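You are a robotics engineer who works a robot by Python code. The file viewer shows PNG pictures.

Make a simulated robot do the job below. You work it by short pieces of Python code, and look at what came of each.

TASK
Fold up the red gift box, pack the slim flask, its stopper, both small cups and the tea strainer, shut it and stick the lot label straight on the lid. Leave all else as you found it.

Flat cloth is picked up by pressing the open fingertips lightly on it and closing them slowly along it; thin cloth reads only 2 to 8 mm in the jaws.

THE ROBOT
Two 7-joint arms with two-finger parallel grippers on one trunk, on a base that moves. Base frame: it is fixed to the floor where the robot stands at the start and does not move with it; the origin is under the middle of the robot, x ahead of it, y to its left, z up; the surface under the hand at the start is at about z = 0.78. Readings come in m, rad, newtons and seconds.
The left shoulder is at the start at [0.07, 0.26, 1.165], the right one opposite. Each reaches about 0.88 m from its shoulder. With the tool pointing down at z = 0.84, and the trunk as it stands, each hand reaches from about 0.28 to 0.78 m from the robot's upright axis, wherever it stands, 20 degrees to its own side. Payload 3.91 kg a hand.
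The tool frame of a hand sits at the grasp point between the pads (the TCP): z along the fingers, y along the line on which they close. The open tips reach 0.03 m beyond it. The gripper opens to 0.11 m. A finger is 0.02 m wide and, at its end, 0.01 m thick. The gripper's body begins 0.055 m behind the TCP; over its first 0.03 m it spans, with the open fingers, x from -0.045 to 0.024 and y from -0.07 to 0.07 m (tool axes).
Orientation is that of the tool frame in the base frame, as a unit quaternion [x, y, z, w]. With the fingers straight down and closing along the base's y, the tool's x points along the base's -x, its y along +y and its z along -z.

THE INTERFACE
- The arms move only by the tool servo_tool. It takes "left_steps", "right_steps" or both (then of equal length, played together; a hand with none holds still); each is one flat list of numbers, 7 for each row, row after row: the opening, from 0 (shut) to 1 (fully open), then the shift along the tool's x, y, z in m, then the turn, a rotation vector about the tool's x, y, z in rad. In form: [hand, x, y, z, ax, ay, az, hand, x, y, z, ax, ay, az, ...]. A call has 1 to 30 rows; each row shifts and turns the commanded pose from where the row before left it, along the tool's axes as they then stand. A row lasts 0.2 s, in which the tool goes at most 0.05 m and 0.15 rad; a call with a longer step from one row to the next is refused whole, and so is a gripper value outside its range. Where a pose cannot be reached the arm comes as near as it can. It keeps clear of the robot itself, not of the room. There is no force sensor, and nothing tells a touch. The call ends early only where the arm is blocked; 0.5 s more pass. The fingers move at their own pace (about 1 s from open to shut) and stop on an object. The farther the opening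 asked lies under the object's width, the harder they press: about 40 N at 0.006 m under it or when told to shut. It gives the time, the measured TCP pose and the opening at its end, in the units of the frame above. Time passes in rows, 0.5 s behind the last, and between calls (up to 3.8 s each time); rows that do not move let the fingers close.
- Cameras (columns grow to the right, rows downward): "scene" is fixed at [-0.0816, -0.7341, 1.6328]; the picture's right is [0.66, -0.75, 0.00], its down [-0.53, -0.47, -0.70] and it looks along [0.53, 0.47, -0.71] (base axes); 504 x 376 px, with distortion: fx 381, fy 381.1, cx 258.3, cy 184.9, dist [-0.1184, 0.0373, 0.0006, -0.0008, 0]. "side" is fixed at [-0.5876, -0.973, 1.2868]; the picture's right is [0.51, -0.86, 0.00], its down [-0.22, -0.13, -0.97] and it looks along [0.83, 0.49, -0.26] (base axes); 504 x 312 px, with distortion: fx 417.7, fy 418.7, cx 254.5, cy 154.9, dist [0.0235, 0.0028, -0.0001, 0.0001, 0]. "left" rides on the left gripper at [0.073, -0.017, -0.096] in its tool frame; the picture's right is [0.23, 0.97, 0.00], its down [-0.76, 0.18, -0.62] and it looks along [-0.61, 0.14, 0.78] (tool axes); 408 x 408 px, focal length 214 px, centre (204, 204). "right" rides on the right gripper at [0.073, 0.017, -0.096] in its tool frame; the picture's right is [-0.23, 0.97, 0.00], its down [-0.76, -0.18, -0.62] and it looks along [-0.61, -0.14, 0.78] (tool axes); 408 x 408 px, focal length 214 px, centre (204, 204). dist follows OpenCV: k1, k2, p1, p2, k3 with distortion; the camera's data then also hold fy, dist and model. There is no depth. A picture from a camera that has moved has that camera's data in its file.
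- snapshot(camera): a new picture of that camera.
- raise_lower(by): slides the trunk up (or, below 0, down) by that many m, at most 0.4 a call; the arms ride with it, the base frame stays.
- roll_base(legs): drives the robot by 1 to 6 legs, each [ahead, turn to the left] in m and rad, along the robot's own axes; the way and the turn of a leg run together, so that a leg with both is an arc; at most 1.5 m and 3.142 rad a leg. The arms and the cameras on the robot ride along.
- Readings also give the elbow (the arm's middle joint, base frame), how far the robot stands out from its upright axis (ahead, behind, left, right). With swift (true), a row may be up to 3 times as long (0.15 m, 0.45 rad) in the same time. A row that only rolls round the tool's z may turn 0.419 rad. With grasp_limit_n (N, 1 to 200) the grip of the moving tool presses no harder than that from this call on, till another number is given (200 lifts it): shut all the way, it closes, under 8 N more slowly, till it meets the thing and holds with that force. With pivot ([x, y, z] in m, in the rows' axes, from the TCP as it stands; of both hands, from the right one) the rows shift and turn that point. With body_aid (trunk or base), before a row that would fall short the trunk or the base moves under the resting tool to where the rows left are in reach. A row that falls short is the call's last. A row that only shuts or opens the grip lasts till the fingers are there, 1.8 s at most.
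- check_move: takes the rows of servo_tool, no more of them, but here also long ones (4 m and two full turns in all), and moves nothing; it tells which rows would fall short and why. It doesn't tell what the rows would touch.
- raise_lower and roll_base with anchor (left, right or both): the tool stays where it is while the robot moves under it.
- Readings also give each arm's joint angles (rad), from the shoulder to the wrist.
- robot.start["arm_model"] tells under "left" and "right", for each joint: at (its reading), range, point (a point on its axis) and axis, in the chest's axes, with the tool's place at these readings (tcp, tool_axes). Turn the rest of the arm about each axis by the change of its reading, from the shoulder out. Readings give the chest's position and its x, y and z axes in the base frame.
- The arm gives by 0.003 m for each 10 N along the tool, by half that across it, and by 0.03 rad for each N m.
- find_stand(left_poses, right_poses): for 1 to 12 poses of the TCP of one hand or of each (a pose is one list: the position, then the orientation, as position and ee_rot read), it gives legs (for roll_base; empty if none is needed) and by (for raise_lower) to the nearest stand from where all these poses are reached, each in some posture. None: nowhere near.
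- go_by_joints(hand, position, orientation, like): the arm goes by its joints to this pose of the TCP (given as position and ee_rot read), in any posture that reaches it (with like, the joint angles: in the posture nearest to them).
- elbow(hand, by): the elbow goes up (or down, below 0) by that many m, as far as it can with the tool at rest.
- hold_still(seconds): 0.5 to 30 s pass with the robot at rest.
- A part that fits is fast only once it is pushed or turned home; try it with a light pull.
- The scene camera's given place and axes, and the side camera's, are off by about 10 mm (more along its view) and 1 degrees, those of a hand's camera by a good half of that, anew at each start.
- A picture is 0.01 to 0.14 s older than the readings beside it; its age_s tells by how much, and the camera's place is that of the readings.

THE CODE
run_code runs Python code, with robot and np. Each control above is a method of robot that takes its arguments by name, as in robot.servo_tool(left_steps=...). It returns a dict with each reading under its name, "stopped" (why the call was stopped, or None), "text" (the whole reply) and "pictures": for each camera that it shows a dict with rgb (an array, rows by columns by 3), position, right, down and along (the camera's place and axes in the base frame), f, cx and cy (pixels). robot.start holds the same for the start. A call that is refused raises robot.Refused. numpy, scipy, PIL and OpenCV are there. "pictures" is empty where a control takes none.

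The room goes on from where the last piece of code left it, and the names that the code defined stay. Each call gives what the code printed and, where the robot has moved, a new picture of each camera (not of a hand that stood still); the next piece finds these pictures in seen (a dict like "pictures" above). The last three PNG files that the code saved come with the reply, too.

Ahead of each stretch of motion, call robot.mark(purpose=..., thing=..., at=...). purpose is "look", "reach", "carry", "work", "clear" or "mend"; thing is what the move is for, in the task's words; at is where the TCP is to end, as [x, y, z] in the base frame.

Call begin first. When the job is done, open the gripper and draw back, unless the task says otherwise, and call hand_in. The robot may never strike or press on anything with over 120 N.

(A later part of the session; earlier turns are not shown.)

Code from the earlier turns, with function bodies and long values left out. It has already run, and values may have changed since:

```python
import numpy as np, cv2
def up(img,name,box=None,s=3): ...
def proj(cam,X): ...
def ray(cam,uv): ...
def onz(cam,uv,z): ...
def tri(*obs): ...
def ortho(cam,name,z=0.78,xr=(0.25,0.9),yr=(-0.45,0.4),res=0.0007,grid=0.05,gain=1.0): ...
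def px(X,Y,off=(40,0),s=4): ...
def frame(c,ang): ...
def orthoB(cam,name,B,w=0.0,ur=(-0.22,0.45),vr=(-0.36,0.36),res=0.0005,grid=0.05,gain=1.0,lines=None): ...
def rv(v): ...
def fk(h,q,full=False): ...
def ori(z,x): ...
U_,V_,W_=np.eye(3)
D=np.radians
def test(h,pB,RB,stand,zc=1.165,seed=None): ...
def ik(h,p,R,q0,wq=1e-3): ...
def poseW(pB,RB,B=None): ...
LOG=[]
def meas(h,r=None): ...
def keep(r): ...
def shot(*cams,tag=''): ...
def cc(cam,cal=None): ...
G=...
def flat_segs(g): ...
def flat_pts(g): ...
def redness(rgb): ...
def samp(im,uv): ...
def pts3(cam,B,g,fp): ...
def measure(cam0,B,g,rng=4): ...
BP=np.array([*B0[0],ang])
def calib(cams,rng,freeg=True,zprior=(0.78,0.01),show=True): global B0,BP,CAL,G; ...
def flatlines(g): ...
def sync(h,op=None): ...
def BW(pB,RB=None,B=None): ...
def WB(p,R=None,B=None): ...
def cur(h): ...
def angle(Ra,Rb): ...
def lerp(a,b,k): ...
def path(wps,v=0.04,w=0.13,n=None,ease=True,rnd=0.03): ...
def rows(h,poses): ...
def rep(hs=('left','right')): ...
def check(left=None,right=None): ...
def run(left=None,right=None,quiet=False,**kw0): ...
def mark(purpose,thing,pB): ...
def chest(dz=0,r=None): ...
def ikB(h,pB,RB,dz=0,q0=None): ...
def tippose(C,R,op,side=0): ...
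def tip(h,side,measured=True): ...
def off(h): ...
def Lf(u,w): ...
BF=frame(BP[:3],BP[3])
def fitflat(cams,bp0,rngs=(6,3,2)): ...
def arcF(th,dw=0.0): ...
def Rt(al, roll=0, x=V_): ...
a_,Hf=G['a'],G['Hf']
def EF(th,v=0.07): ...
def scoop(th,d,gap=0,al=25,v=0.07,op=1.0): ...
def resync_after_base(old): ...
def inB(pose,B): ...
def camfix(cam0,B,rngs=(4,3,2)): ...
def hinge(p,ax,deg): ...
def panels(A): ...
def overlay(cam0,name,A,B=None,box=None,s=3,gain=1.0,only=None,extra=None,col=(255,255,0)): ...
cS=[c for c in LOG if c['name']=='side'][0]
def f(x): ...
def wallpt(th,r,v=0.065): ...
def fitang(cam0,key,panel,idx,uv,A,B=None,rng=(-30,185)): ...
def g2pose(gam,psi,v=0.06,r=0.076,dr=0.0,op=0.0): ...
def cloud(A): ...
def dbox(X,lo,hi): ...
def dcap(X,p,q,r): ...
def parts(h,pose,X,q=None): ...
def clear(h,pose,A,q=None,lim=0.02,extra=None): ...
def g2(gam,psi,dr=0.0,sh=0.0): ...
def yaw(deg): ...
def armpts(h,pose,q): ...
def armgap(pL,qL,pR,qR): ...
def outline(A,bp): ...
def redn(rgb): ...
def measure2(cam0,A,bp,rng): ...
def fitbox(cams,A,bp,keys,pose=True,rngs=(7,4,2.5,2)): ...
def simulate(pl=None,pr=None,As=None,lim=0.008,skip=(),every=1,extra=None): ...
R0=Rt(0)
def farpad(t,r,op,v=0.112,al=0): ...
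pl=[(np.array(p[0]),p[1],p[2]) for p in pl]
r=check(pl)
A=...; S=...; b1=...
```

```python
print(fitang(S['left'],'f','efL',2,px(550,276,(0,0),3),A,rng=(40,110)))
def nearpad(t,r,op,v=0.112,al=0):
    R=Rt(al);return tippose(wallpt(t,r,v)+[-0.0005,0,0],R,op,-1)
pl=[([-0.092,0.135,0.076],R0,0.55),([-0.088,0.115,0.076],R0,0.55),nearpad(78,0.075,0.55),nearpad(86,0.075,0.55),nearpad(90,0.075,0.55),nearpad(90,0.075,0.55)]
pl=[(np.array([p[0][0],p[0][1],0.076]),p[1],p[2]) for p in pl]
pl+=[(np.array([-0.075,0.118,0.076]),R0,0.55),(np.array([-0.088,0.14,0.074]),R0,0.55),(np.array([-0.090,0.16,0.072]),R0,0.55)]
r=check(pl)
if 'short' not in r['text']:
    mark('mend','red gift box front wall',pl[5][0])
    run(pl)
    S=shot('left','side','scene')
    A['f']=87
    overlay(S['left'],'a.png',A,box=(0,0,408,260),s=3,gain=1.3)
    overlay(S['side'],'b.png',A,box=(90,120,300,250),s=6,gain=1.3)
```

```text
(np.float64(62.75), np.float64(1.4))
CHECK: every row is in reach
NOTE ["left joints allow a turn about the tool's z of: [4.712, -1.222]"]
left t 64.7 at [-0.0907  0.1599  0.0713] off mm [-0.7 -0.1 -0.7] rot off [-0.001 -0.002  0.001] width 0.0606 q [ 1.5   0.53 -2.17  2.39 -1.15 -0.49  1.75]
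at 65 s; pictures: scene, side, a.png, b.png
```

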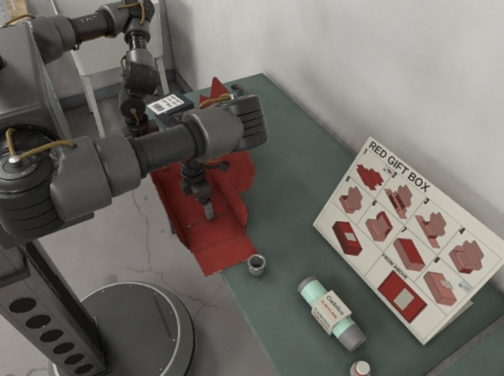

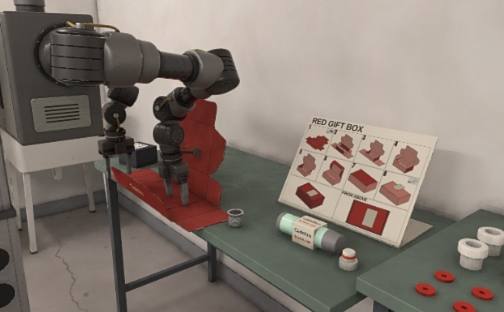

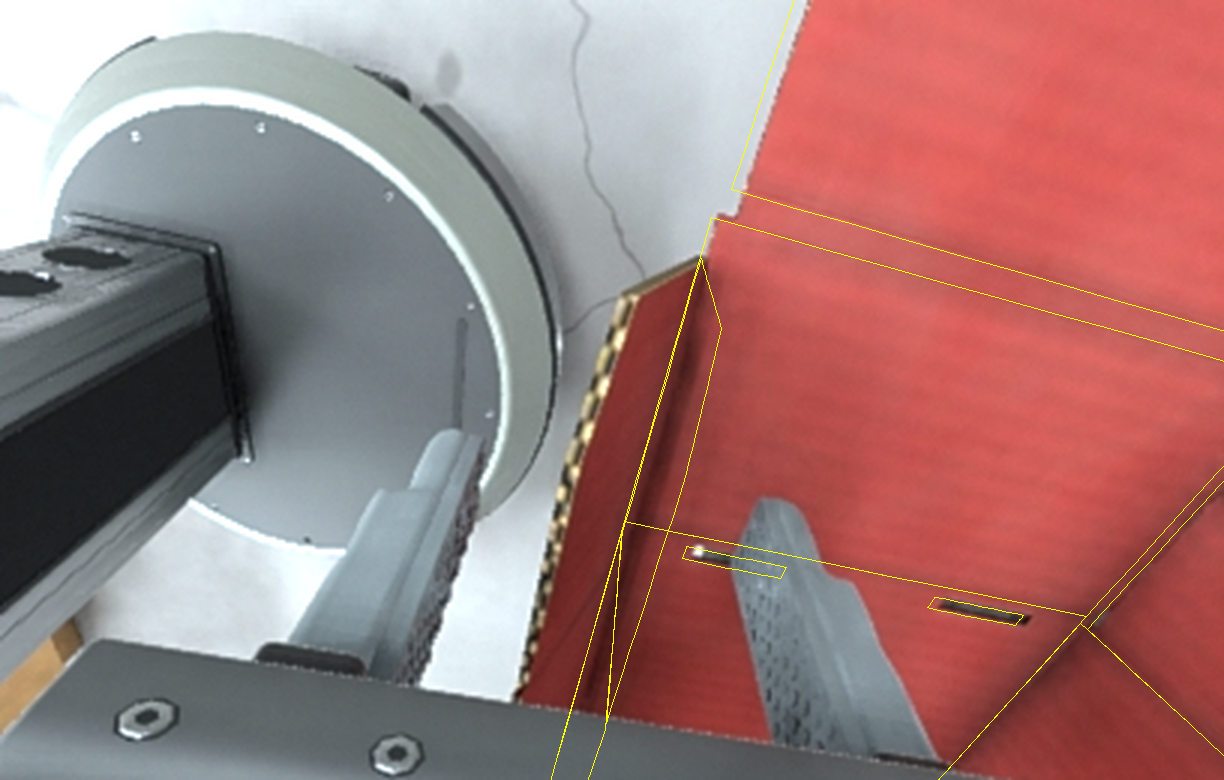

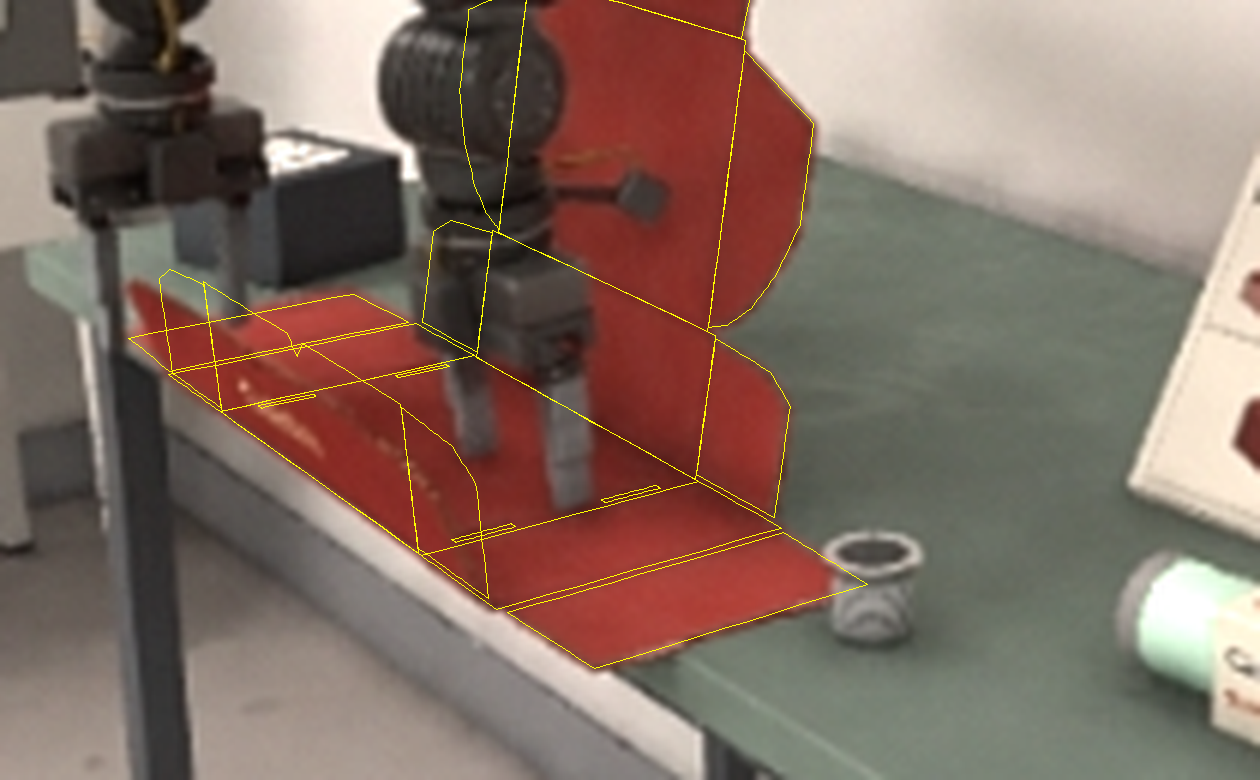

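```python
print(fitang(S['left'],'f','efL',2,px(627,294,(0,0),3),A,rng=(40,110)))
pl=[([-0.086,0.135,0.076],R0,0.55),([-0.073,0.115,0.078],R0,0.55),nearpad(90,0.05,0.55),nearpad(102,0.052,0.55),nearpad(110,0.053,0.55),nearpad(110,0.053,0.55),nearpad(90,0.05,0.55,0.115)]
pl+=[([-0.078,0.135,0.068],R0,0.52),([-0.084,0.165,0.052],R0,0.5),([-0.084,0.185,0.043],R0,0.5)]
pl=[(np.array(p[0]),p[1],p[2]) for p in pl]
r=check(pl)
if 'short' not in r['text']:
    mark('mend','red gift box front wall',pl[5][0])
    run(pl)
    S=shot('left','side','scene')
    A,b1=fitbox([S['side'],S['scene']],{**A,'f':86},b1,['k','l','f']);B0=frame(b1[:3],b1[3])
    overlay(S['left'],'a.png',A,box=(0,0,408,260),s=3,gain=1.3)
    overlay(S['side'],'b.png',A,box=(90,120,300,250),s=6,gain=1.3)
```

```text
(np.float64(72.5), np.float64(2.1))
CHECK: every row is in reach
NOTE ["left joints allow a turn about the tool's z of: [4.538, -1.396]"]
left t 67.2 at [-0.084   0.1862  0.0435] off mm [0.  1.2 0.5] rot off [-0.002  0.004 -0.   ] width 0.0549 q [ 1.46  0.63 -2.19  2.3  -1.08 -0.51  1.54]
fit [('side', 189), ('scene', 117)] at [-0.1511 -0.0002] turn -1.89 {'k': '79.0+-0.5', 'l': '0.5+-0.8', 'f': '72.5+-0.3'}
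at 67 s; pictures: scene, left, side, a.png, b.png
```

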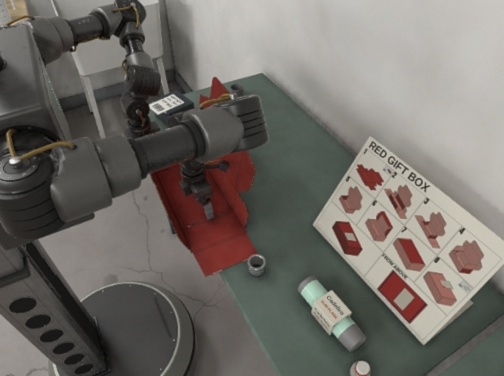

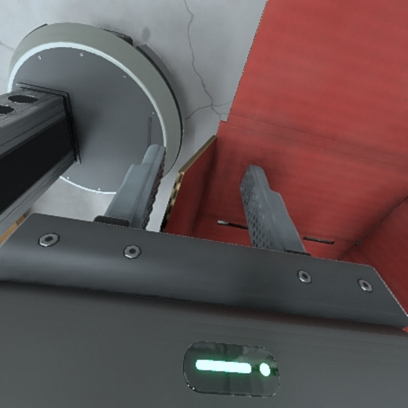

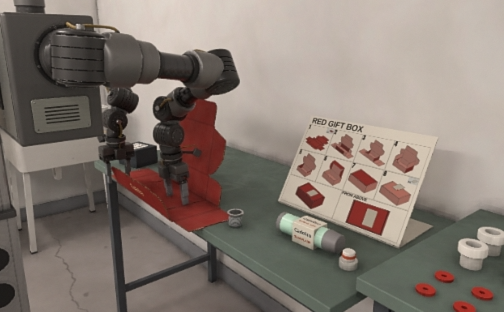

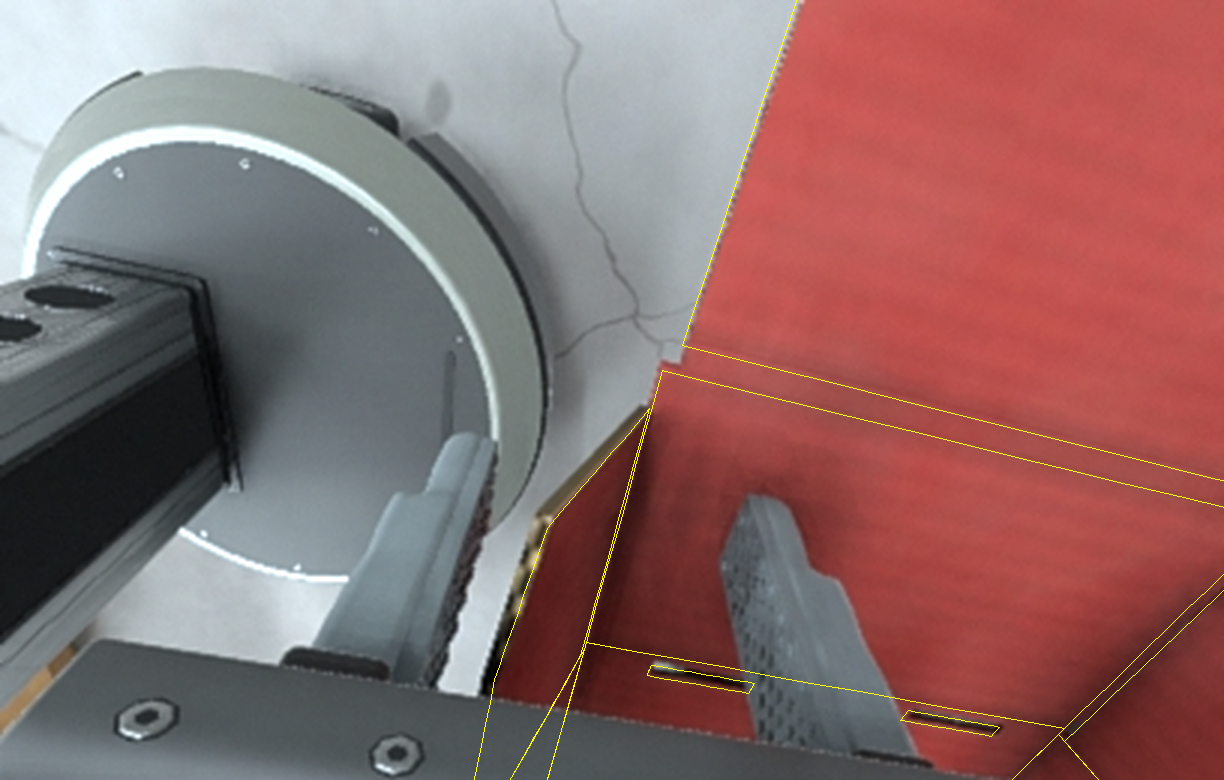

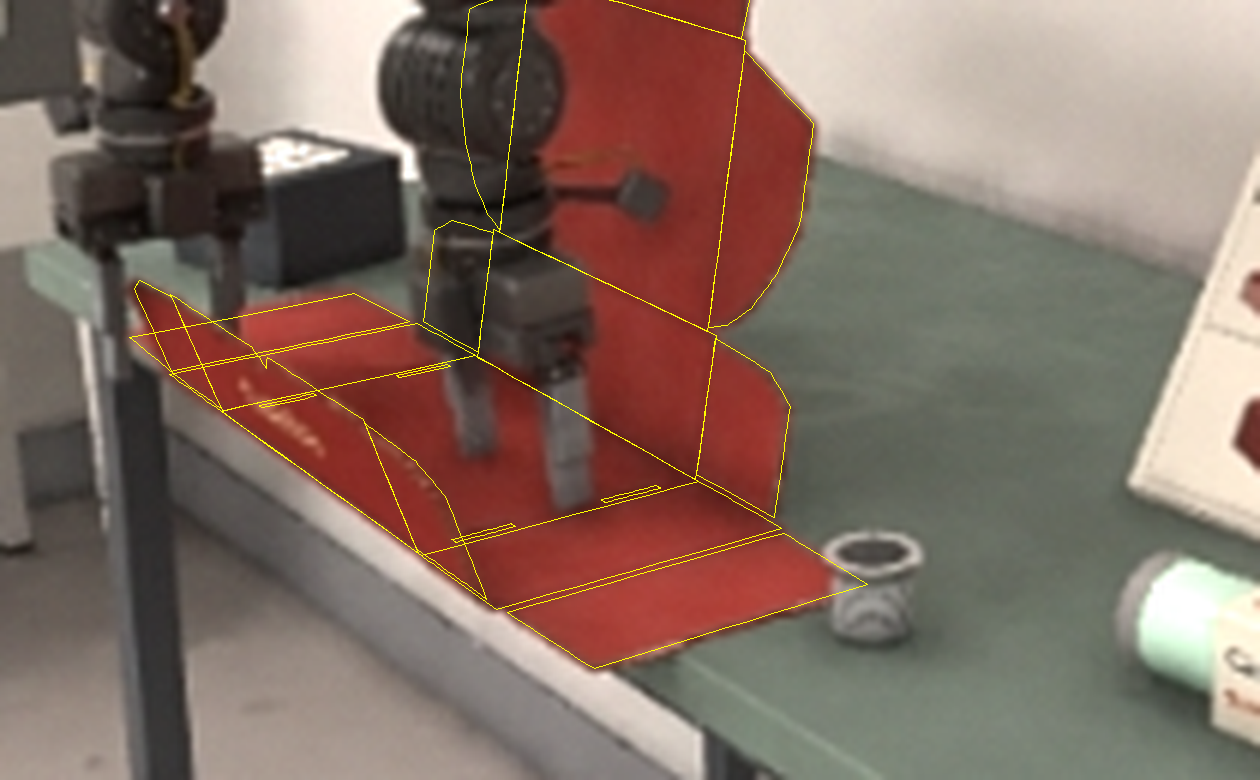

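```python
pl=[([-0.084,0.165,0.058],R0,0.5),([-0.082,0.135,0.08],R0,0.5),([-0.068,0.112,0.09],R0,0.5)]+[nearpad(t,0.063,0.5,0.105) for t in(95,110,123,132,135)]
pl=[(np.array(p[0]),p[1],p[2]) for p in pl]
r=check(pl)
if 'short' not in r['text']:
    mark('mend','red gift box front wall',pl[-1][0])
    run(pl)
    S=shot('left','side','scene')
    A,b1=fitbox([S['side'],S['scene']],{**A,'f':130},b1,['k','l','f']);B0=frame(b1[:3],b1[3])
    overlay(S['left'],'a.png',A,box=(0,0,408,260),s=3,gain=1.3)
    overlay(S['side'],'b.png',A,box=(90,120,300,250),s=6,gain=1.3)
```

```text
CHECK: every row is in reach
NOTE ["left joints allow a turn about the tool's z of: [4.712, -1.396]"]
left t 69.2 at [-0.0116  0.1037  0.0753] off mm [-1.9 -1.3 -0.2] rot off [0.001 0.012 0.001] width 0.0554 q [ 1.58  0.4  -2.09  2.13 -1.12 -0.24  1.64]
fit [('side', 176), ('scene', 130)] at [-0.1514 -0.0003] turn -1.85 {'k': '78.8+-0.5', 'l': '0.7+-0.8', 'f': '129.8+-1.4'}
at 69 s; pictures: scene, left, side, a.png, b.png
```

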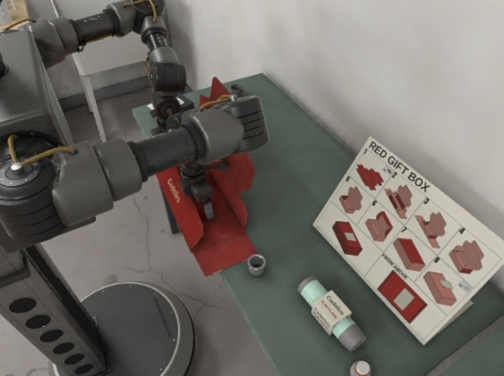

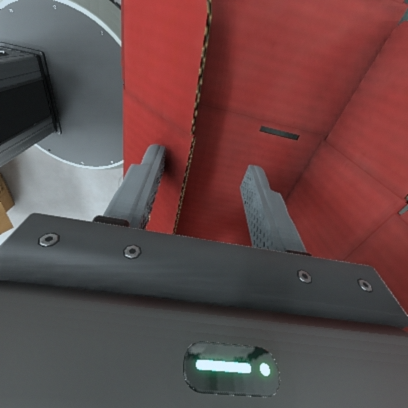

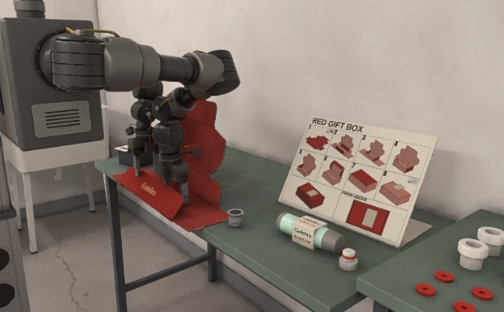

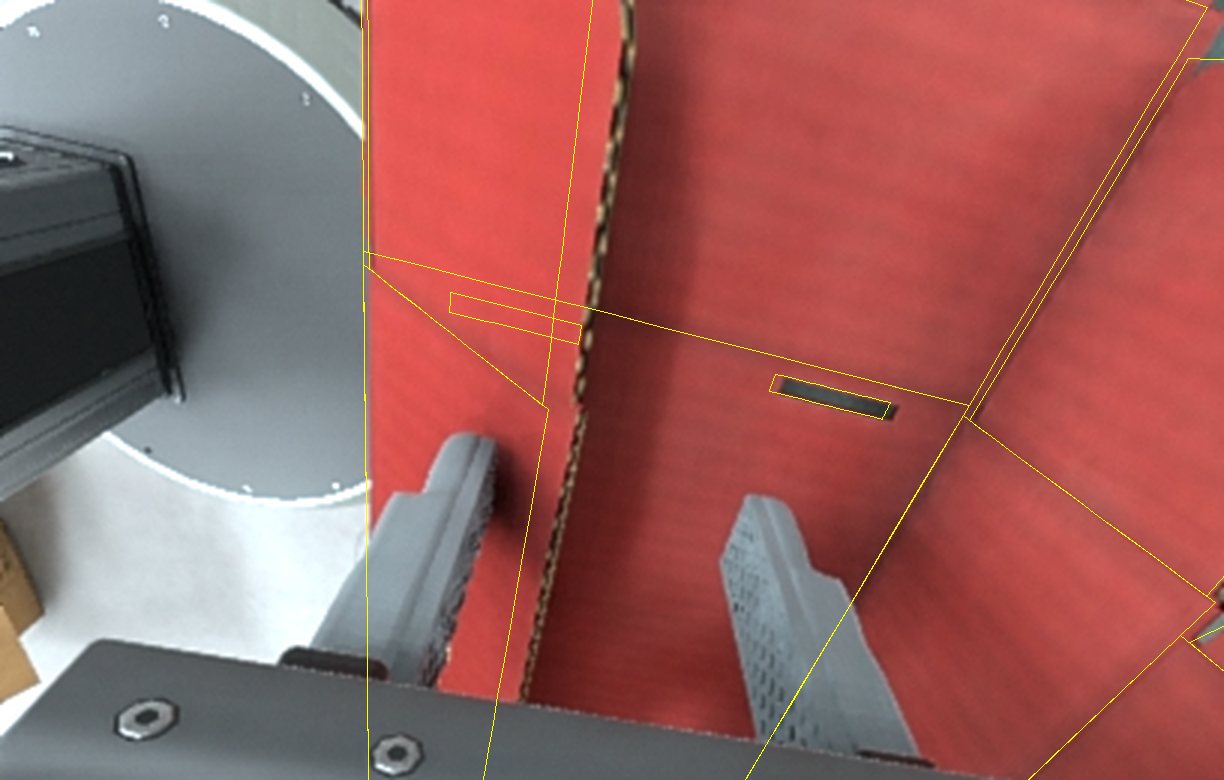

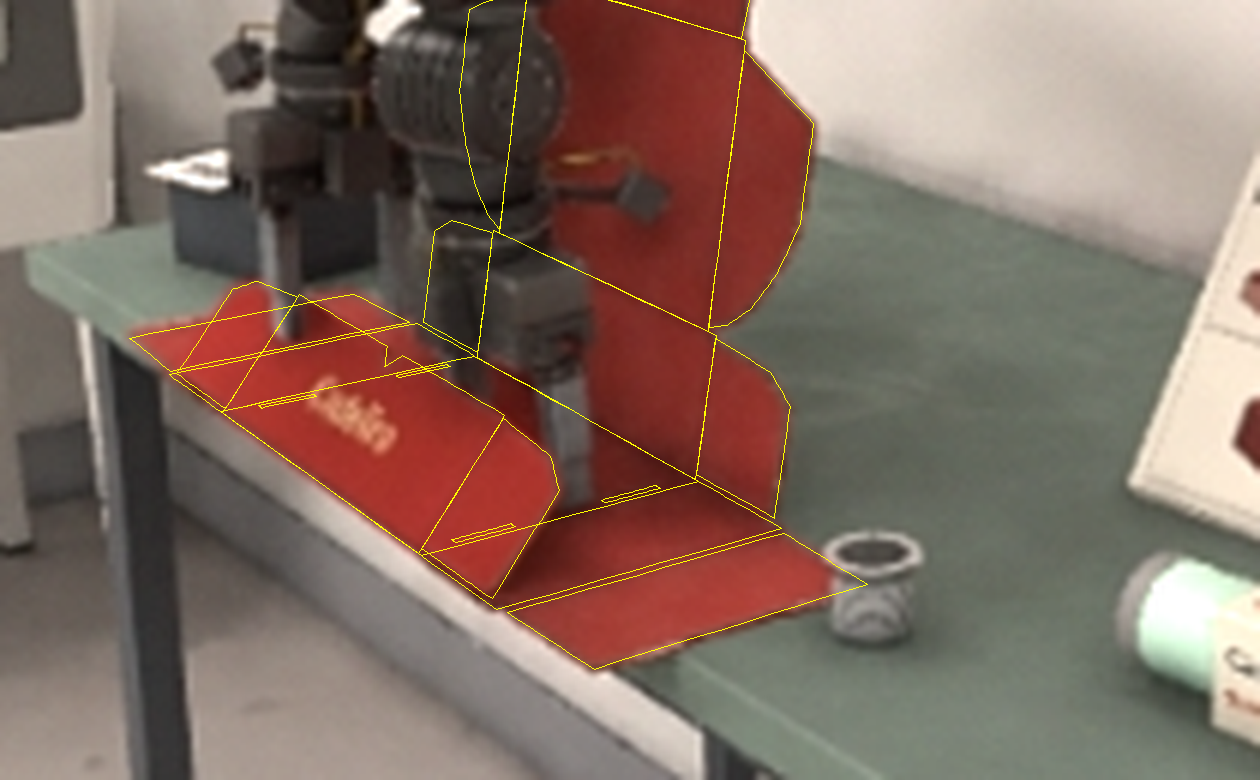

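```python
pl=[nearpad(t,0.062,0.5,0.106) for t in(125,105,85)]+[([-0.080,0.135,0.074],R0,0.5),([-0.084,0.165,0.054],R0,0.5),([-0.084,0.185,0.043],R0,0.5)]
pl=[(np.array(p[0]),p[1],p[2]) for p in pl]
mark('reach','red gift box left front ear',pl[-1][0])
run(pl)
S=shot('left','side','scene')
A,b1=fitbox([S['side'],S['scene']],{**A,'f':86},b1,['k','l','f']);B0=frame(b1[:3],b1[3])
overlay(S['left'],'a.png',A,box=(0,0,408,260),s=3,gain=1.3)
overlay(S['side'],'b.png',A,box=(90,120,300,250),s=6,gain=1.3)
```

```text
NOTE ["left joints allow a turn about the tool's z of: [4.538, -1.396]"]
left t 71.0 at [-0.0853  0.1863  0.042 ] off mm [-1.3  1.3 -1. ] rot off [-0.002  0.001  0.005] width 0.0543 q [ 1.49  0.63 -2.19  2.35 -1.1  -0.49  1.59]
fit [('side', 187), ('scene', 133)] at [-0.1529 -0.0003] turn -1.85 {'k': '77.3+-0.6', 'l': '2.6+-0.9', 'f': '86.6+-0.7'}
at 71 s; pictures: scene, left, side, a.png, b.png
```

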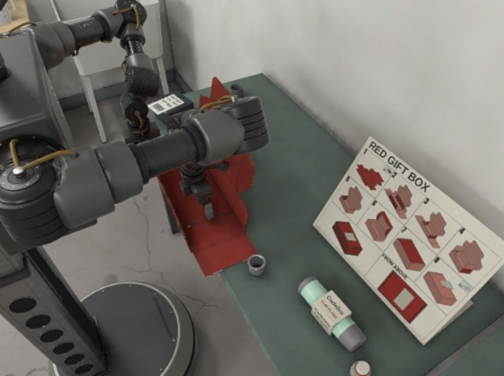

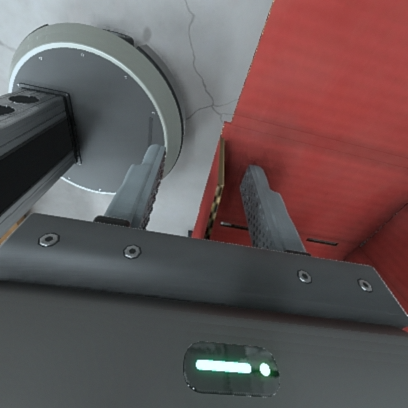

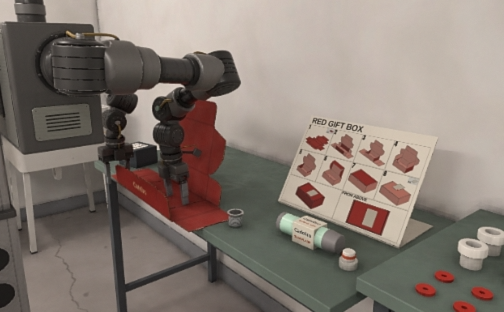

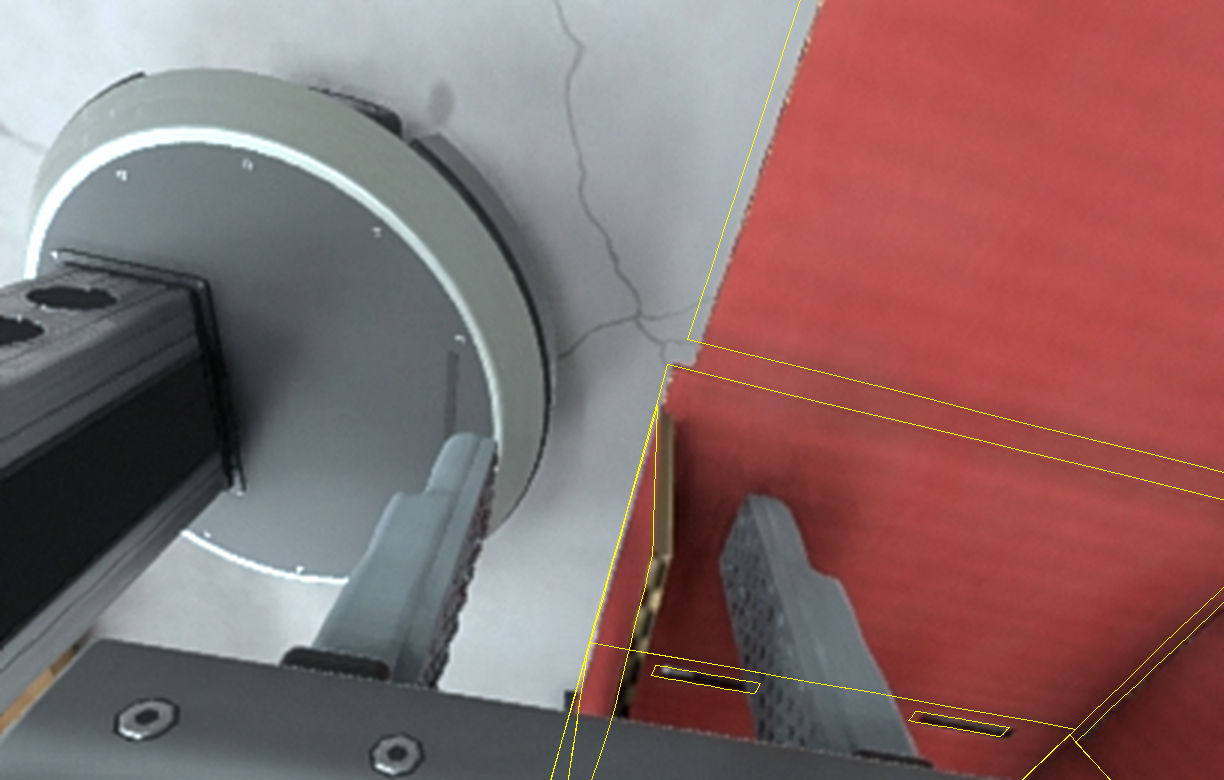

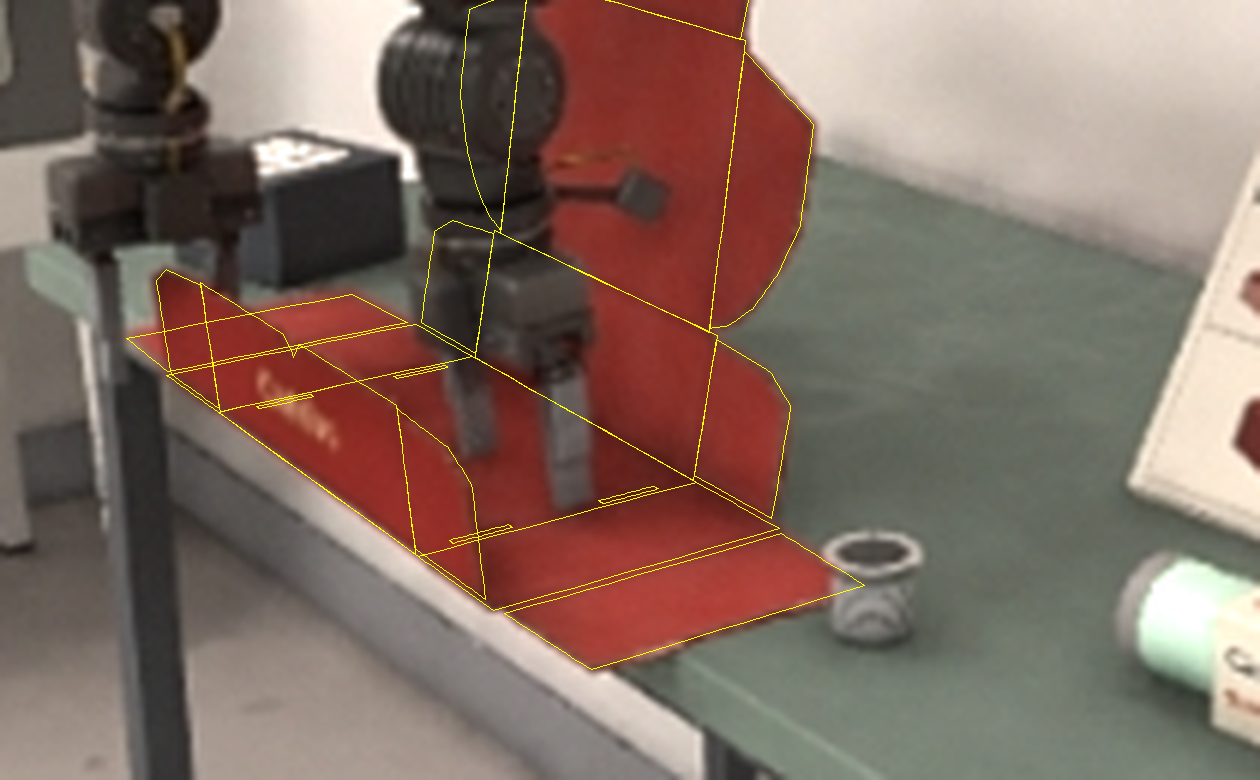

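```python
b1=np.r_[BW([-0.1514,-0.0003,0],B=BF),BP[3]+D(-1.87)];B0=frame(b1[:3],b1[3]);A.update(k=78.7,l=0.7,f=87)
def earF(phi,s=1,op=0.5,r=0.055,w=0.043,R=None):
    """front ear pushed by the finger nearer the robot; closing line along u"""
    t=D(phi);e=np.array([np.sin(t),s*np.cos(t)]);n=np.array([-np.cos(t),s*np.sin(t)])
    F=np.array([-a_-0.001,s*G['bf']])+r*e+(0.008*abs(np.cos(t))+0.011*abs(np.sin(t))+0.0012)*n
    return (np.array([F[0]+0.008+op*0.055,F[1],w]),R if R is not None else ori(-W_,s*V_),op)
ph=[0,14,34,56,78,100,119,132,138]
pl=[earF(p) for p in ph]
simulate(pl,None,[{**A,'efL':p} for p in ph],lim=0.012)
r=check(pl)
if 'short' not in r['text']:
    mark('work','red gift box left front ear',pl[-1][0])
    run(pl)
    S=shot('left','side','scene')
    A['efL']=136
    overlay(S['left'],'a.png',A,box=(0,0,408,260),s=3,gain=1.3)
    overlay(S['side'],'b.png',A,box=(90,120,300,250),s=6,gain=1.3)
```

```text
0 gap 0.151  l [-0.056  0.185  0.043] [(-2, 'f-', 'efL')]
1 gap 0.152  l [-0.045  0.186  0.043] [(-1, 'f-', 'efL')]
2 gap 0.150  l [-0.028  0.183  0.043] [(1, 'f-', 'efL')]
3 gap 0.140  l [-0.009  0.173  0.043] [(1, 'f-', 'efL')]
4 gap 0.122  l [0.004 0.155 0.043] [(1, 'f-', 'efL')]
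5 gap 0.101  l [0.01  0.134 0.043] [(2, 'f-', 'efL')]
6 gap 0.082  l [0.008 0.116 0.043] [(2, 'f-', 'efL')]
7 gap 0.069  l [0.004 0.104 0.043] [(2, 'f-', 'efL')]
8 gap 0.063  l [0.001 0.099 0.043] [(3, 'f-', 'efL')]
CHECK: every row is in reach
NOTE ["left joints allow a turn about the tool's z of: [4.538, -1.396]"]
left t 73.2 at [0.0002 0.0976 0.0423] off mm [-0.7 -1.2 -0.7] rot off [-0.002  0.001  0.006] width 0.0547 q [ 1.51  0.38 -2.07  2.04 -1.12 -0.28  1.58]
at 73 s; pictures: scene, left, side, a.png, b.png
```

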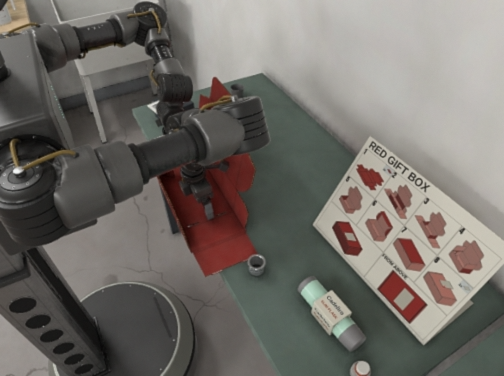

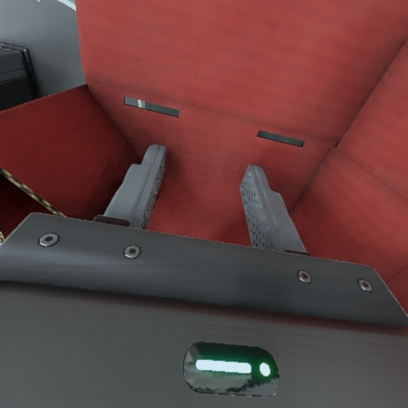

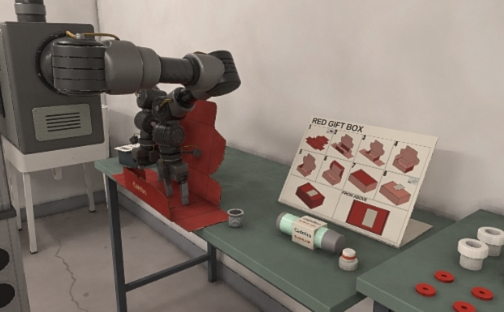

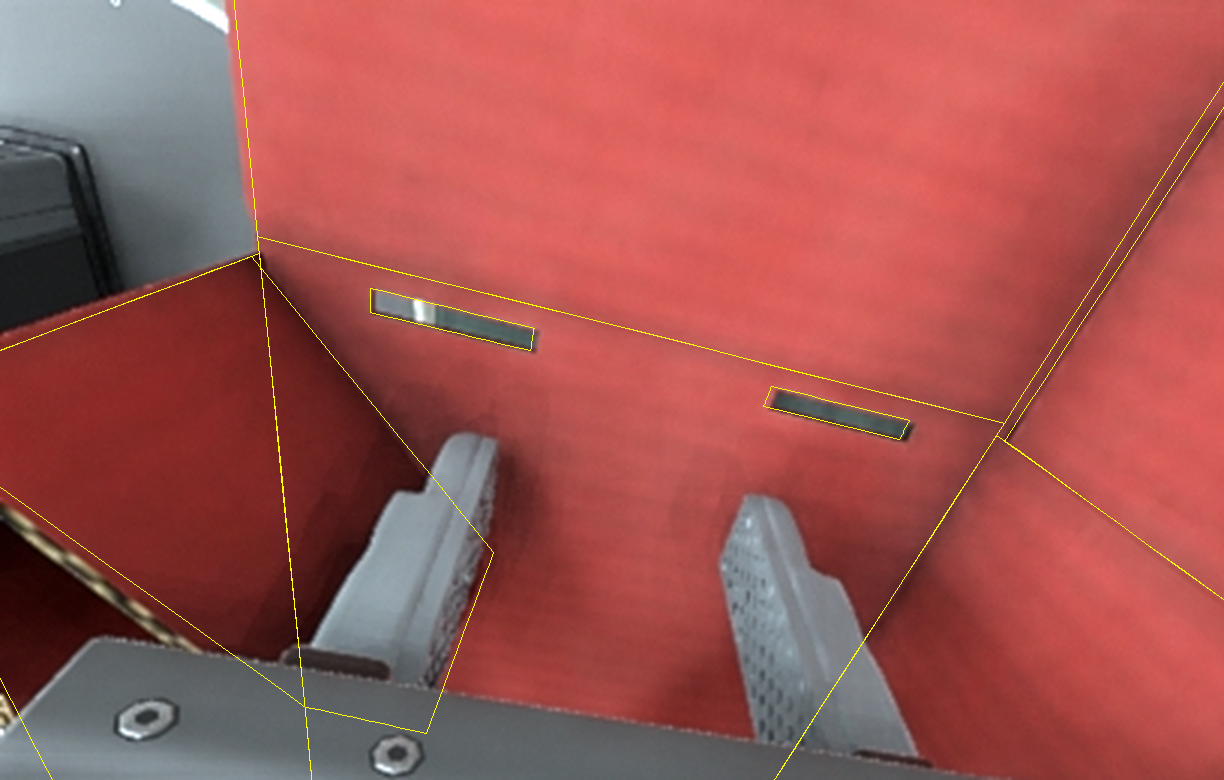

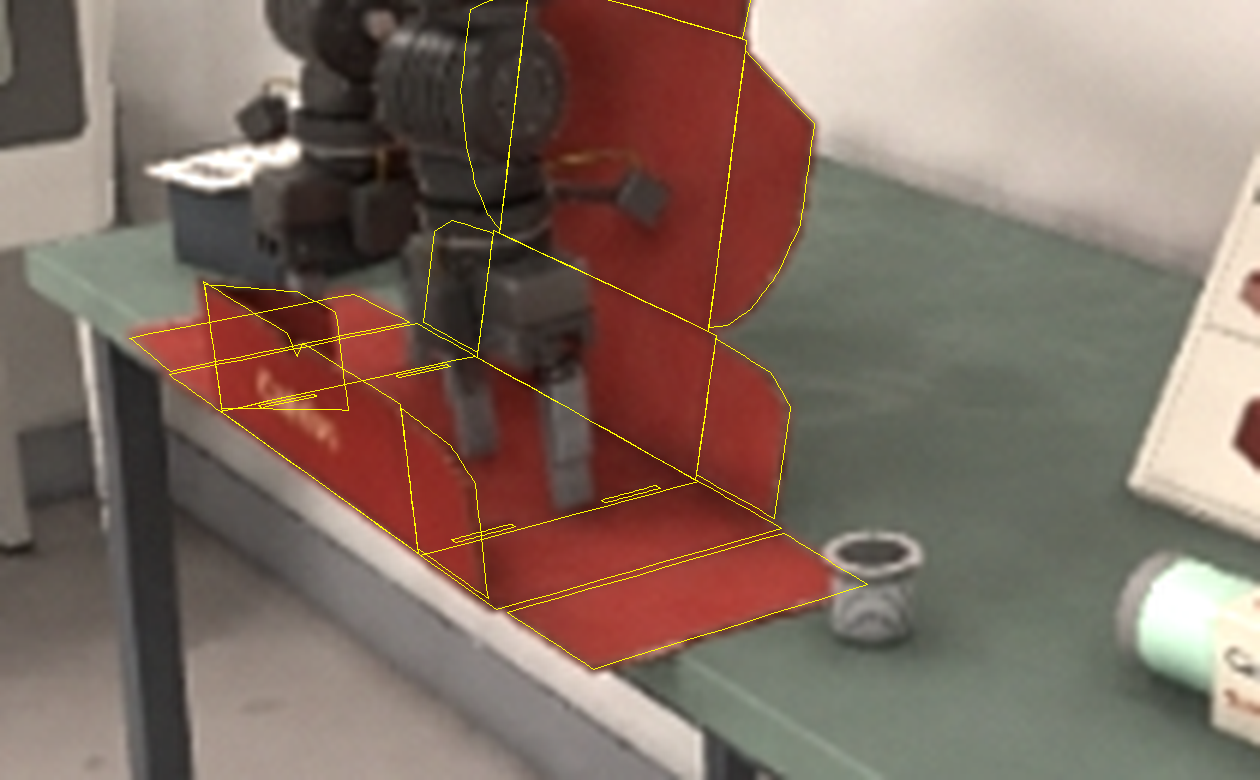

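```python
L0=cc([c for c in LOG if c['name']=='left'][0]);L1=cc([c for c in LOG if c['name']=='left'][1]);SC=cc([c for c in LOG if c['name']=='scene'][0]);SD=cc(cS)
def TT(*obs):
    X,e=tri(*obs);q=WB(X,B=BF);print(np.round(q,4),[list(x) for x in e]);return q
sc=lambda x,y:px(x,y,(110,90),5);l0=lambda x,y:px(x,y,(0,0),5)
LB={}
LB['FL']=TT((SC,sc(186,76)),(L0,l0(847,614)));LB['FR']=TT((SC,sc(236,124)),(L0,l0(582,524)));LB['BL']=TT((SC,sc(320,22)),(L0,l0(773,921)))
print('disp top corners');TT((SC,sc(323,8)),(L0,l0(817,986)))
print('card');CD=[TT((SC,px(*p,(0,0),3)),(SD,px(*q,(0,0),3))) for p,q in(((941,676),(836,601)),((1111,410),(934,347)),((1272,1034),(1198,742)))]
for n,uv in (('disp near right bottom',(310,193)),('disp far right bottom',(425,140))): print(n,np.round(WB(onz(SC,sc(*uv),0.78),B=BF),4))
```

```text
[-0.1543  0.4148  0.075 ] [[np.float64(-0.2), np.float64(0.2)], [np.float64(-0.3), np.float64(0.7)]]
[-0.1384  0.3407  0.0737] [[np.float64(0.2), np.float64(-0.2)], [np.float64(0.2), np.float64(-0.6)]]
[-0.0405  0.4412  0.0714] [[np.float64(-0.1), np.float64(0.1)], [np.float64(-0.1), np.float64(0.3)]]
disp top corners
[-0.0266  0.4664  0.0702] [[np.float64(0.6), np.float64(-0.8)], [np.float64(0.5), np.float64(-2.0)]]
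card
[ 0.1011 -0.2933  0.0036] [[np.float64(-0.2), np.float64(-0.0)], [np.float64(0.2), np.float64(0.0)]]
[ 0.2514 -0.2823  0.2607] [[np.float64(0.1), np.float64(0.0)], [np.float64(-0.1), np.float64(0.0)]]
[ 0.1314 -0.7079 -0.0036] [[np.float64(0.2), np.float64(0.1)], [np.float64(-0.2), np.float64(0.0)]]
disp near right bottom [-0.0968  0.3352  0.    ]
disp far right bottom [0.0036 0.356  0.    ]
at 73 s; pictures: none, as the robot has not moved
```

```python
def quad(p0,p1,p2,n=14):
    p0,p1,p2=map(np.array,(p0,p1,p2));return np.array([p0+(p1-p0)*i+(p2-p0)*j for i in np.linspace(0,1,n) for j in np.linspace(0,1,n)])
def cyl(c,r,h): return np.array([[c[0]+r*np.cos(t),c[1]+r*np.sin(t),z] for t in np.linspace(0,6.28,20) for z in np.linspace(0,h,6)])
dn=np.array([-0.0968,0.3352,0]);du_=np.array([0.1004,0.0208,0]);dv_=np.array([-0.022,0.104,0]);dz_=np.array([0,0,0.071])
OBS={'label':quad(LB['FL'],LB['FR'],LB['BL']),'disp':np.vstack([quad(dn+dz_,dn+du_+dz_,dn+dv_+dz_),quad(dn,dn+du_,dn+dz_),quad(dn,dn+dv_,dn+dz_)]),
     'card':quad(CD[0],CD[1],CD[2],40),'strainer':cyl((-0.113,-0.348),0.024,0.045),'cup1':cyl((0.205,0.292),0.026,0.047),'cup2':cyl((0.212,0.414),0.026,0.047),
     'table':quad((-0.195,-0.75,0),(-0.195,0.53,0),(-0.165,-0.75,0),160)[::8]}
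OBS['table']=np.array([[u,v,w] for u,w in((-0.195,0),(-0.195,-0.015),(-0.195,-0.03),(-0.18,0),(-0.165,0)) for v in np.arange(-0.75,0.53,0.006)])
def obs(): return {k:WB(X@BF[1].T+BF[0]) for k,X in OBS.items()}
def rollR(rho,s=1,al=0): return Rt(al,s*rho,s*V_)
def earK(phi,s=1,rho=25,r=0.052,w=0.028,k=80):
    """back ear pushed by the shut fingers; the contact point lies about 2 cm above the tips"""
    t=D(phi);e=np.array([-np.sin(t),s*np.cos(t)]);n=np.array([np.cos(t),s*np.sin(t)]);R=rollR(rho,s)
    F=np.array([a_+0.001+(w+0.02)/np.tan(D(k)),s*G['bf']])+r*e+(0.016*abs(np.cos(t))+0.011*abs(np.sin(t))+0.0012)*n
    return (np.array([F[0],F[1],w+0.02])-0.01*R[:,2],R,0.0)
pl=[earF(125),earF(100,op=0.4),earF(75,op=0.25)];ph=[dict(efL=125),dict(efL=100)]
way=path([pl[-1],tippose([0.03,0.215,0.03],rollR(15),0.0),tippose([0.07,0.229,0.032],rollR(18),0.0),tippose([0.118,0.222,0.032],rollR(20),0.0),tippose([0.122,0.180,0.028],rollR(27),0.0)],v=0.03,w=0.12,rnd=0.01,ease=False)
ks=[(0,27),(16,27),(36,27),(58,24),(80,18),(102,12),(120,8),(132,6),(138,6)]
push=[earK(p,rho=r) for p,r in ks]
As=[{**A,**p} for p in ph]+[{**A,'efL':90}]*(1+len(way))+[{**A,'efL':90,'ekL':p} for p,_ in ks]
pl=pl+way+push
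simulate(pl,None,As,lim=0.02,extra=obs());check(pl)
```

```text
0 gap 0.076  l [0.007 0.11  0.043] [(2, 'f-', 'efL'), (12, 'f+', 'base'), (12, 'f-', 'base'), (13, 'f-', 'table')]
1 gap 0.100  l [0.004 0.134 0.043] [(2, 'f-', 'efL'), (12, 'f+', 'base'), (12, 'f+', 'sL'), (12, 'f-', 'base')]
2 gap 0.123  l [-0.011  0.158  0.043] [(12, 'f+', 'sL'), (12, 'f-', 'sL'), (13, 'f-', 'table'), (17, 'body', 'f')]
3 gap 0.158  l [0.005 0.182 0.049] [(17, 'f+', 'sL'), (17, 'f-', 'sL'), (19, 'f-', 'table')]
4 gap 0.192  l [0.02  0.207 0.055] []
5 gap 0.217  l [0.04  0.227 0.059] []
6 gap 0.231  l [0.068 0.237 0.06 ] [(15, 'f+', 'ekL')]
7 gap 0.234  l [0.098 0.235 0.06 ] [(9, 'f-', 'ekL'), (13, 'f+', 'ekL')]
8 gap 0.231  l [0.119 0.223 0.059] [(11, 'f-', 'ekL'), (17, 'body', 'dL')]
9 gap 0.209  l [0.122 0.194 0.055] [(0, 'body', 'dL'), (11, 'f-', 'ekL')]
10 gap 0.199  l [0.108 0.186 0.057] [(-7, 'body', 'dL'), (-3, 'f-', 'ekL'), (12, 'f+', 'ekL'), (19, 'wrist', 'dL')]
11 gap 0.199  l [0.095 0.19  0.057] [(-4, 'body', 'dL'), (0, 'f-', 'ekL'), (15, 'f+', 'ekL')]
12 gap 0.195  l [0.077 0.189 0.057] [(-1, 'body', 'dL'), (2, 'f-', 'ekL'), (13, 'f+', 'ekL')]
13 gap 0.178  l [0.057 0.178 0.057] [(-1, 'body', 'dL'), (1, 'f-', 'ekL'), (6, 'f+', 'ekL')]
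14 gap 0.150  l [0.042 0.157 0.058] [(-7, 'body', 'dL'), (0, 'f-', 'ekL'), (2, 'f+', 'ekL')]
15 gap 0.122  l [0.037 0.136 0.058] [(-3, 'body', 'dL'), (1, 'body', 'l'), (1, 'f+', 'ekL'), (2, 'f-', 'ekL')]
16 gap 0.102  l [0.036 0.122 0.058] [(-3, 'body', 'dL'), (-2, 'body', 'l'), (2, 'f+', 'ekL'), (6, 'f-', 'ekL')]
17 gap 0.089  l [0.039 0.111 0.058] [(-5, 'body', 'l'), (-4, 'body', 'dL'), (1, 'f+', 'ekL'), (8, 'f-', 'ekL')]
18 gap 0.084  l [0.041 0.106 0.058] [(-6, 'body', 'dL'), (-6, 'body', 'l'), (1, 'f+', 'ekL'), (9, 'f-', 'ekL')]
CHECK: every row is in reach
at 73 s; pictures: scene, side
```

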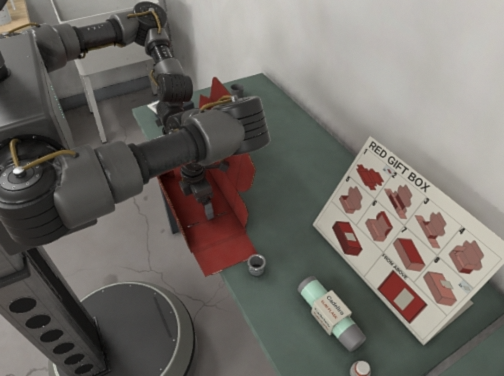

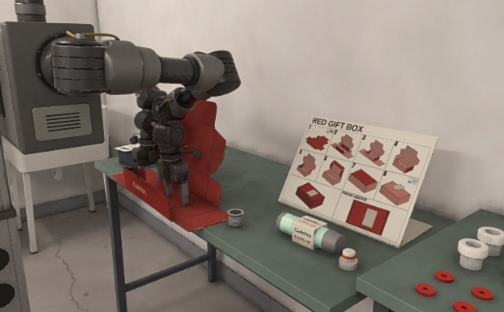

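```python
def touch(h,pose,A,panel,n,gap=0.0,fingers=('f+','f-')):
    """slide the pose along n (away from the panel) until the fingers just touch it"""
    X=cloud(A)[panel];n=np.array(n,float);p=np.array(pose[0],float)+0.02*n
    for _ in range(40):
        d=parts(h,(p,pose[1],pose[2]),X);m=min(d[k].min() for k in fingers)-0.0008-gap
        if abs(m)<1e-4: break
        p=p-n*m
    return (p,pose[1],pose[2])
def earK(phi,s=1,rho=25,al=0,r=0.056,w=0.02,Ax=None):
    t=D(phi);e=np.array([-np.sin(t),s*np.cos(t)]);n=np.array([np.cos(t),s*np.sin(t)]);R=rollR(rho,s,al)
    F=np.array([a_+0.001+(w+0.02)/np.tan(D(Ax['k'])),s*G['bf']])+r*e+0.012*n
    nm='ekL' if s>0 else 'ekR'
    return touch('left' if s>0 else 'right',(np.array([F[0],F[1],w+0.02])-0.01*R[:,2],R,0.0),{**Ax,nm:phi},nm,[*n,0])
pl=[earF(125),earF(100,op=0.4),earF(75,op=0.25)];ph=[dict(efL=125),dict(efL=100)]
way=path([pl[-1],tippose([0.03,0.212,0.025],rollR(14),0.0),tippose([0.07,0.227,0.028],rollR(21),0.0),tippose([0.117,0.220,0.026],rollR(26),0.0),tippose([0.120,0.182,0.021],rollR(32),0.0)],v=0.03,w=0.13,rnd=0.01,ease=False)
ks=[(0,33,0),(16,33,0),(36,32,3),(58,28,7),(80,22,10),(102,15,11),(120,9,12),(133,5,12),(139,4,12)]
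push=[earK(p,rho=r,al=al,Ax={**A,'k':80}) for p,r,al in ks]
As=[{**A,**p} for p in ph]+[{**A,'efL':90}]*(1+len(way))+[{**A,'k':80,'efL':90,'ekL':p} for p,_,_ in ks]
pl=pl+way+push
simulate(pl,None,As,lim=0.015,extra=obs(),skip=('table',));check(pl)
```

```text
0 gap 0.076  l [0.007 0.11  0.043] [(2, 'f-', 'efL'), (12, 'f+', 'base'), (12, 'f-', 'base')]
1 gap 0.100  l [0.004 0.134 0.043] [(2, 'f-', 'efL'), (12, 'f+', 'base'), (12, 'f+', 'sL'), (12, 'f-', 'base')]
2 gap 0.123  l [-0.011  0.158  0.043] [(12, 'f+', 'sL'), (12, 'f-', 'sL')]
3 gap 0.156  l [0.005 0.181 0.047] []
4 gap 0.189  l [0.021 0.205 0.052] []
5 gap 0.214  l [0.041 0.224 0.055] []
6 gap 0.232  l [0.067 0.236 0.056] [(13, 'f+', 'ekL')]
7 gap 0.239  l [0.095 0.235 0.054] [(7, 'f-', 'ekL'), (11, 'f+', 'ekL')]
8 gap 0.239  l [0.117 0.226 0.052] [(11, 'f-', 'ekL')]
9 gap 0.218  l [0.12  0.198 0.046] [(10, 'f-', 'ekL'), (13, 'body', 'dL')]
10 gap 0.210  l [0.11  0.191 0.048] [(1, 'f-', 'ekL'), (7, 'body', 'dL')]
11 gap 0.209  l [0.091 0.194 0.048] [(1, 'f-', 'ekL'), (10, 'body', 'dL'), (13, 'cam', 'disp')]
12 gap 0.200  l [0.069 0.19  0.048] [(1, 'f-', 'ekL'), (8, 'f+', 'ekL'), (9, 'body', 'dL'), (13, 'cam', 'disp')]
13 gap 0.183  l [0.05  0.179 0.049] [(1, 'f-', 'ekL'), (5, 'f+', 'ekL'), (7, 'body', 'dL')]
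14 gap 0.156  l [0.035 0.159 0.049] [(1, 'f-', 'ekL'), (2, 'f+', 'ekL'), (7, 'body', 'dL')]
15 gap 0.126  l [0.029 0.137 0.049] [(1, 'f+', 'ekL'), (2, 'f-', 'ekL'), (12, 'body', 'dL'), (15, 'body', 'efL')]
16 gap 0.102  l [0.029 0.121 0.05 ] [(1, 'f+', 'ekL'), (5, 'f-', 'ekL'), (9, 'body', 'efL'), (14, 'body', 'dL')]
17 gap 0.082  l [0.034 0.106 0.05 ] [(1, 'f+', 'ekL'), (4, 'f-', 'ekL'), (9, 'body', 'efL'), (10, 'body', 'dL')]
18 gap 0.074  l [0.037 0.1   0.05 ] [(1, 'f+', 'ekL'), (5, 'f-', 'ekL'), (7, 'body', 'dL'), (8, 'body', 'l')]
CHECK: every row is in reach
at 73 s; pictures: scene, side
```

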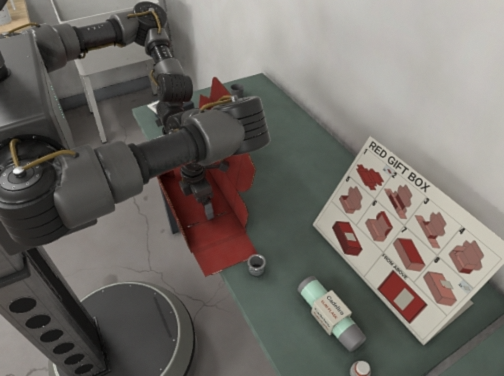

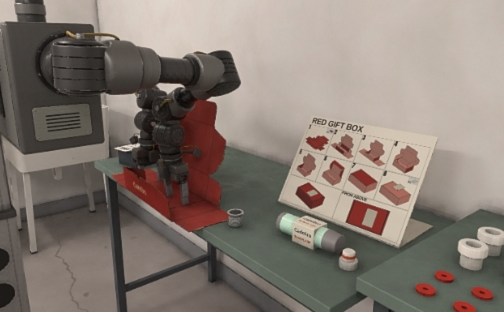

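```python
mark('reach','red gift box left back ear',pl[9][0])
run(pl[:7])
S=shot('left','side','scene')
A['efL']=90
overlay(S['left'],'a.png',A,box=(0,0,408,260),s=3,gain=1.3)
overlay(S['side'],'b.png',A,box=(90,120,300,250),s=6,gain=1.3)
```

```text
NOTE ["left joints allow a turn about the tool's z of: [3.84, -2.269]"]
left t 75.1 at [0.066  0.2349 0.0534] off mm [-1.1 -0.9 -2.3] rot off [ 0.005 -0.002 -0.003] width 0.0 q [ 1.52  0.89 -2.04  1.8  -0.81  0.09  0.84]
at 75 s; pictures: scene, left, side, a.png, b.png
```

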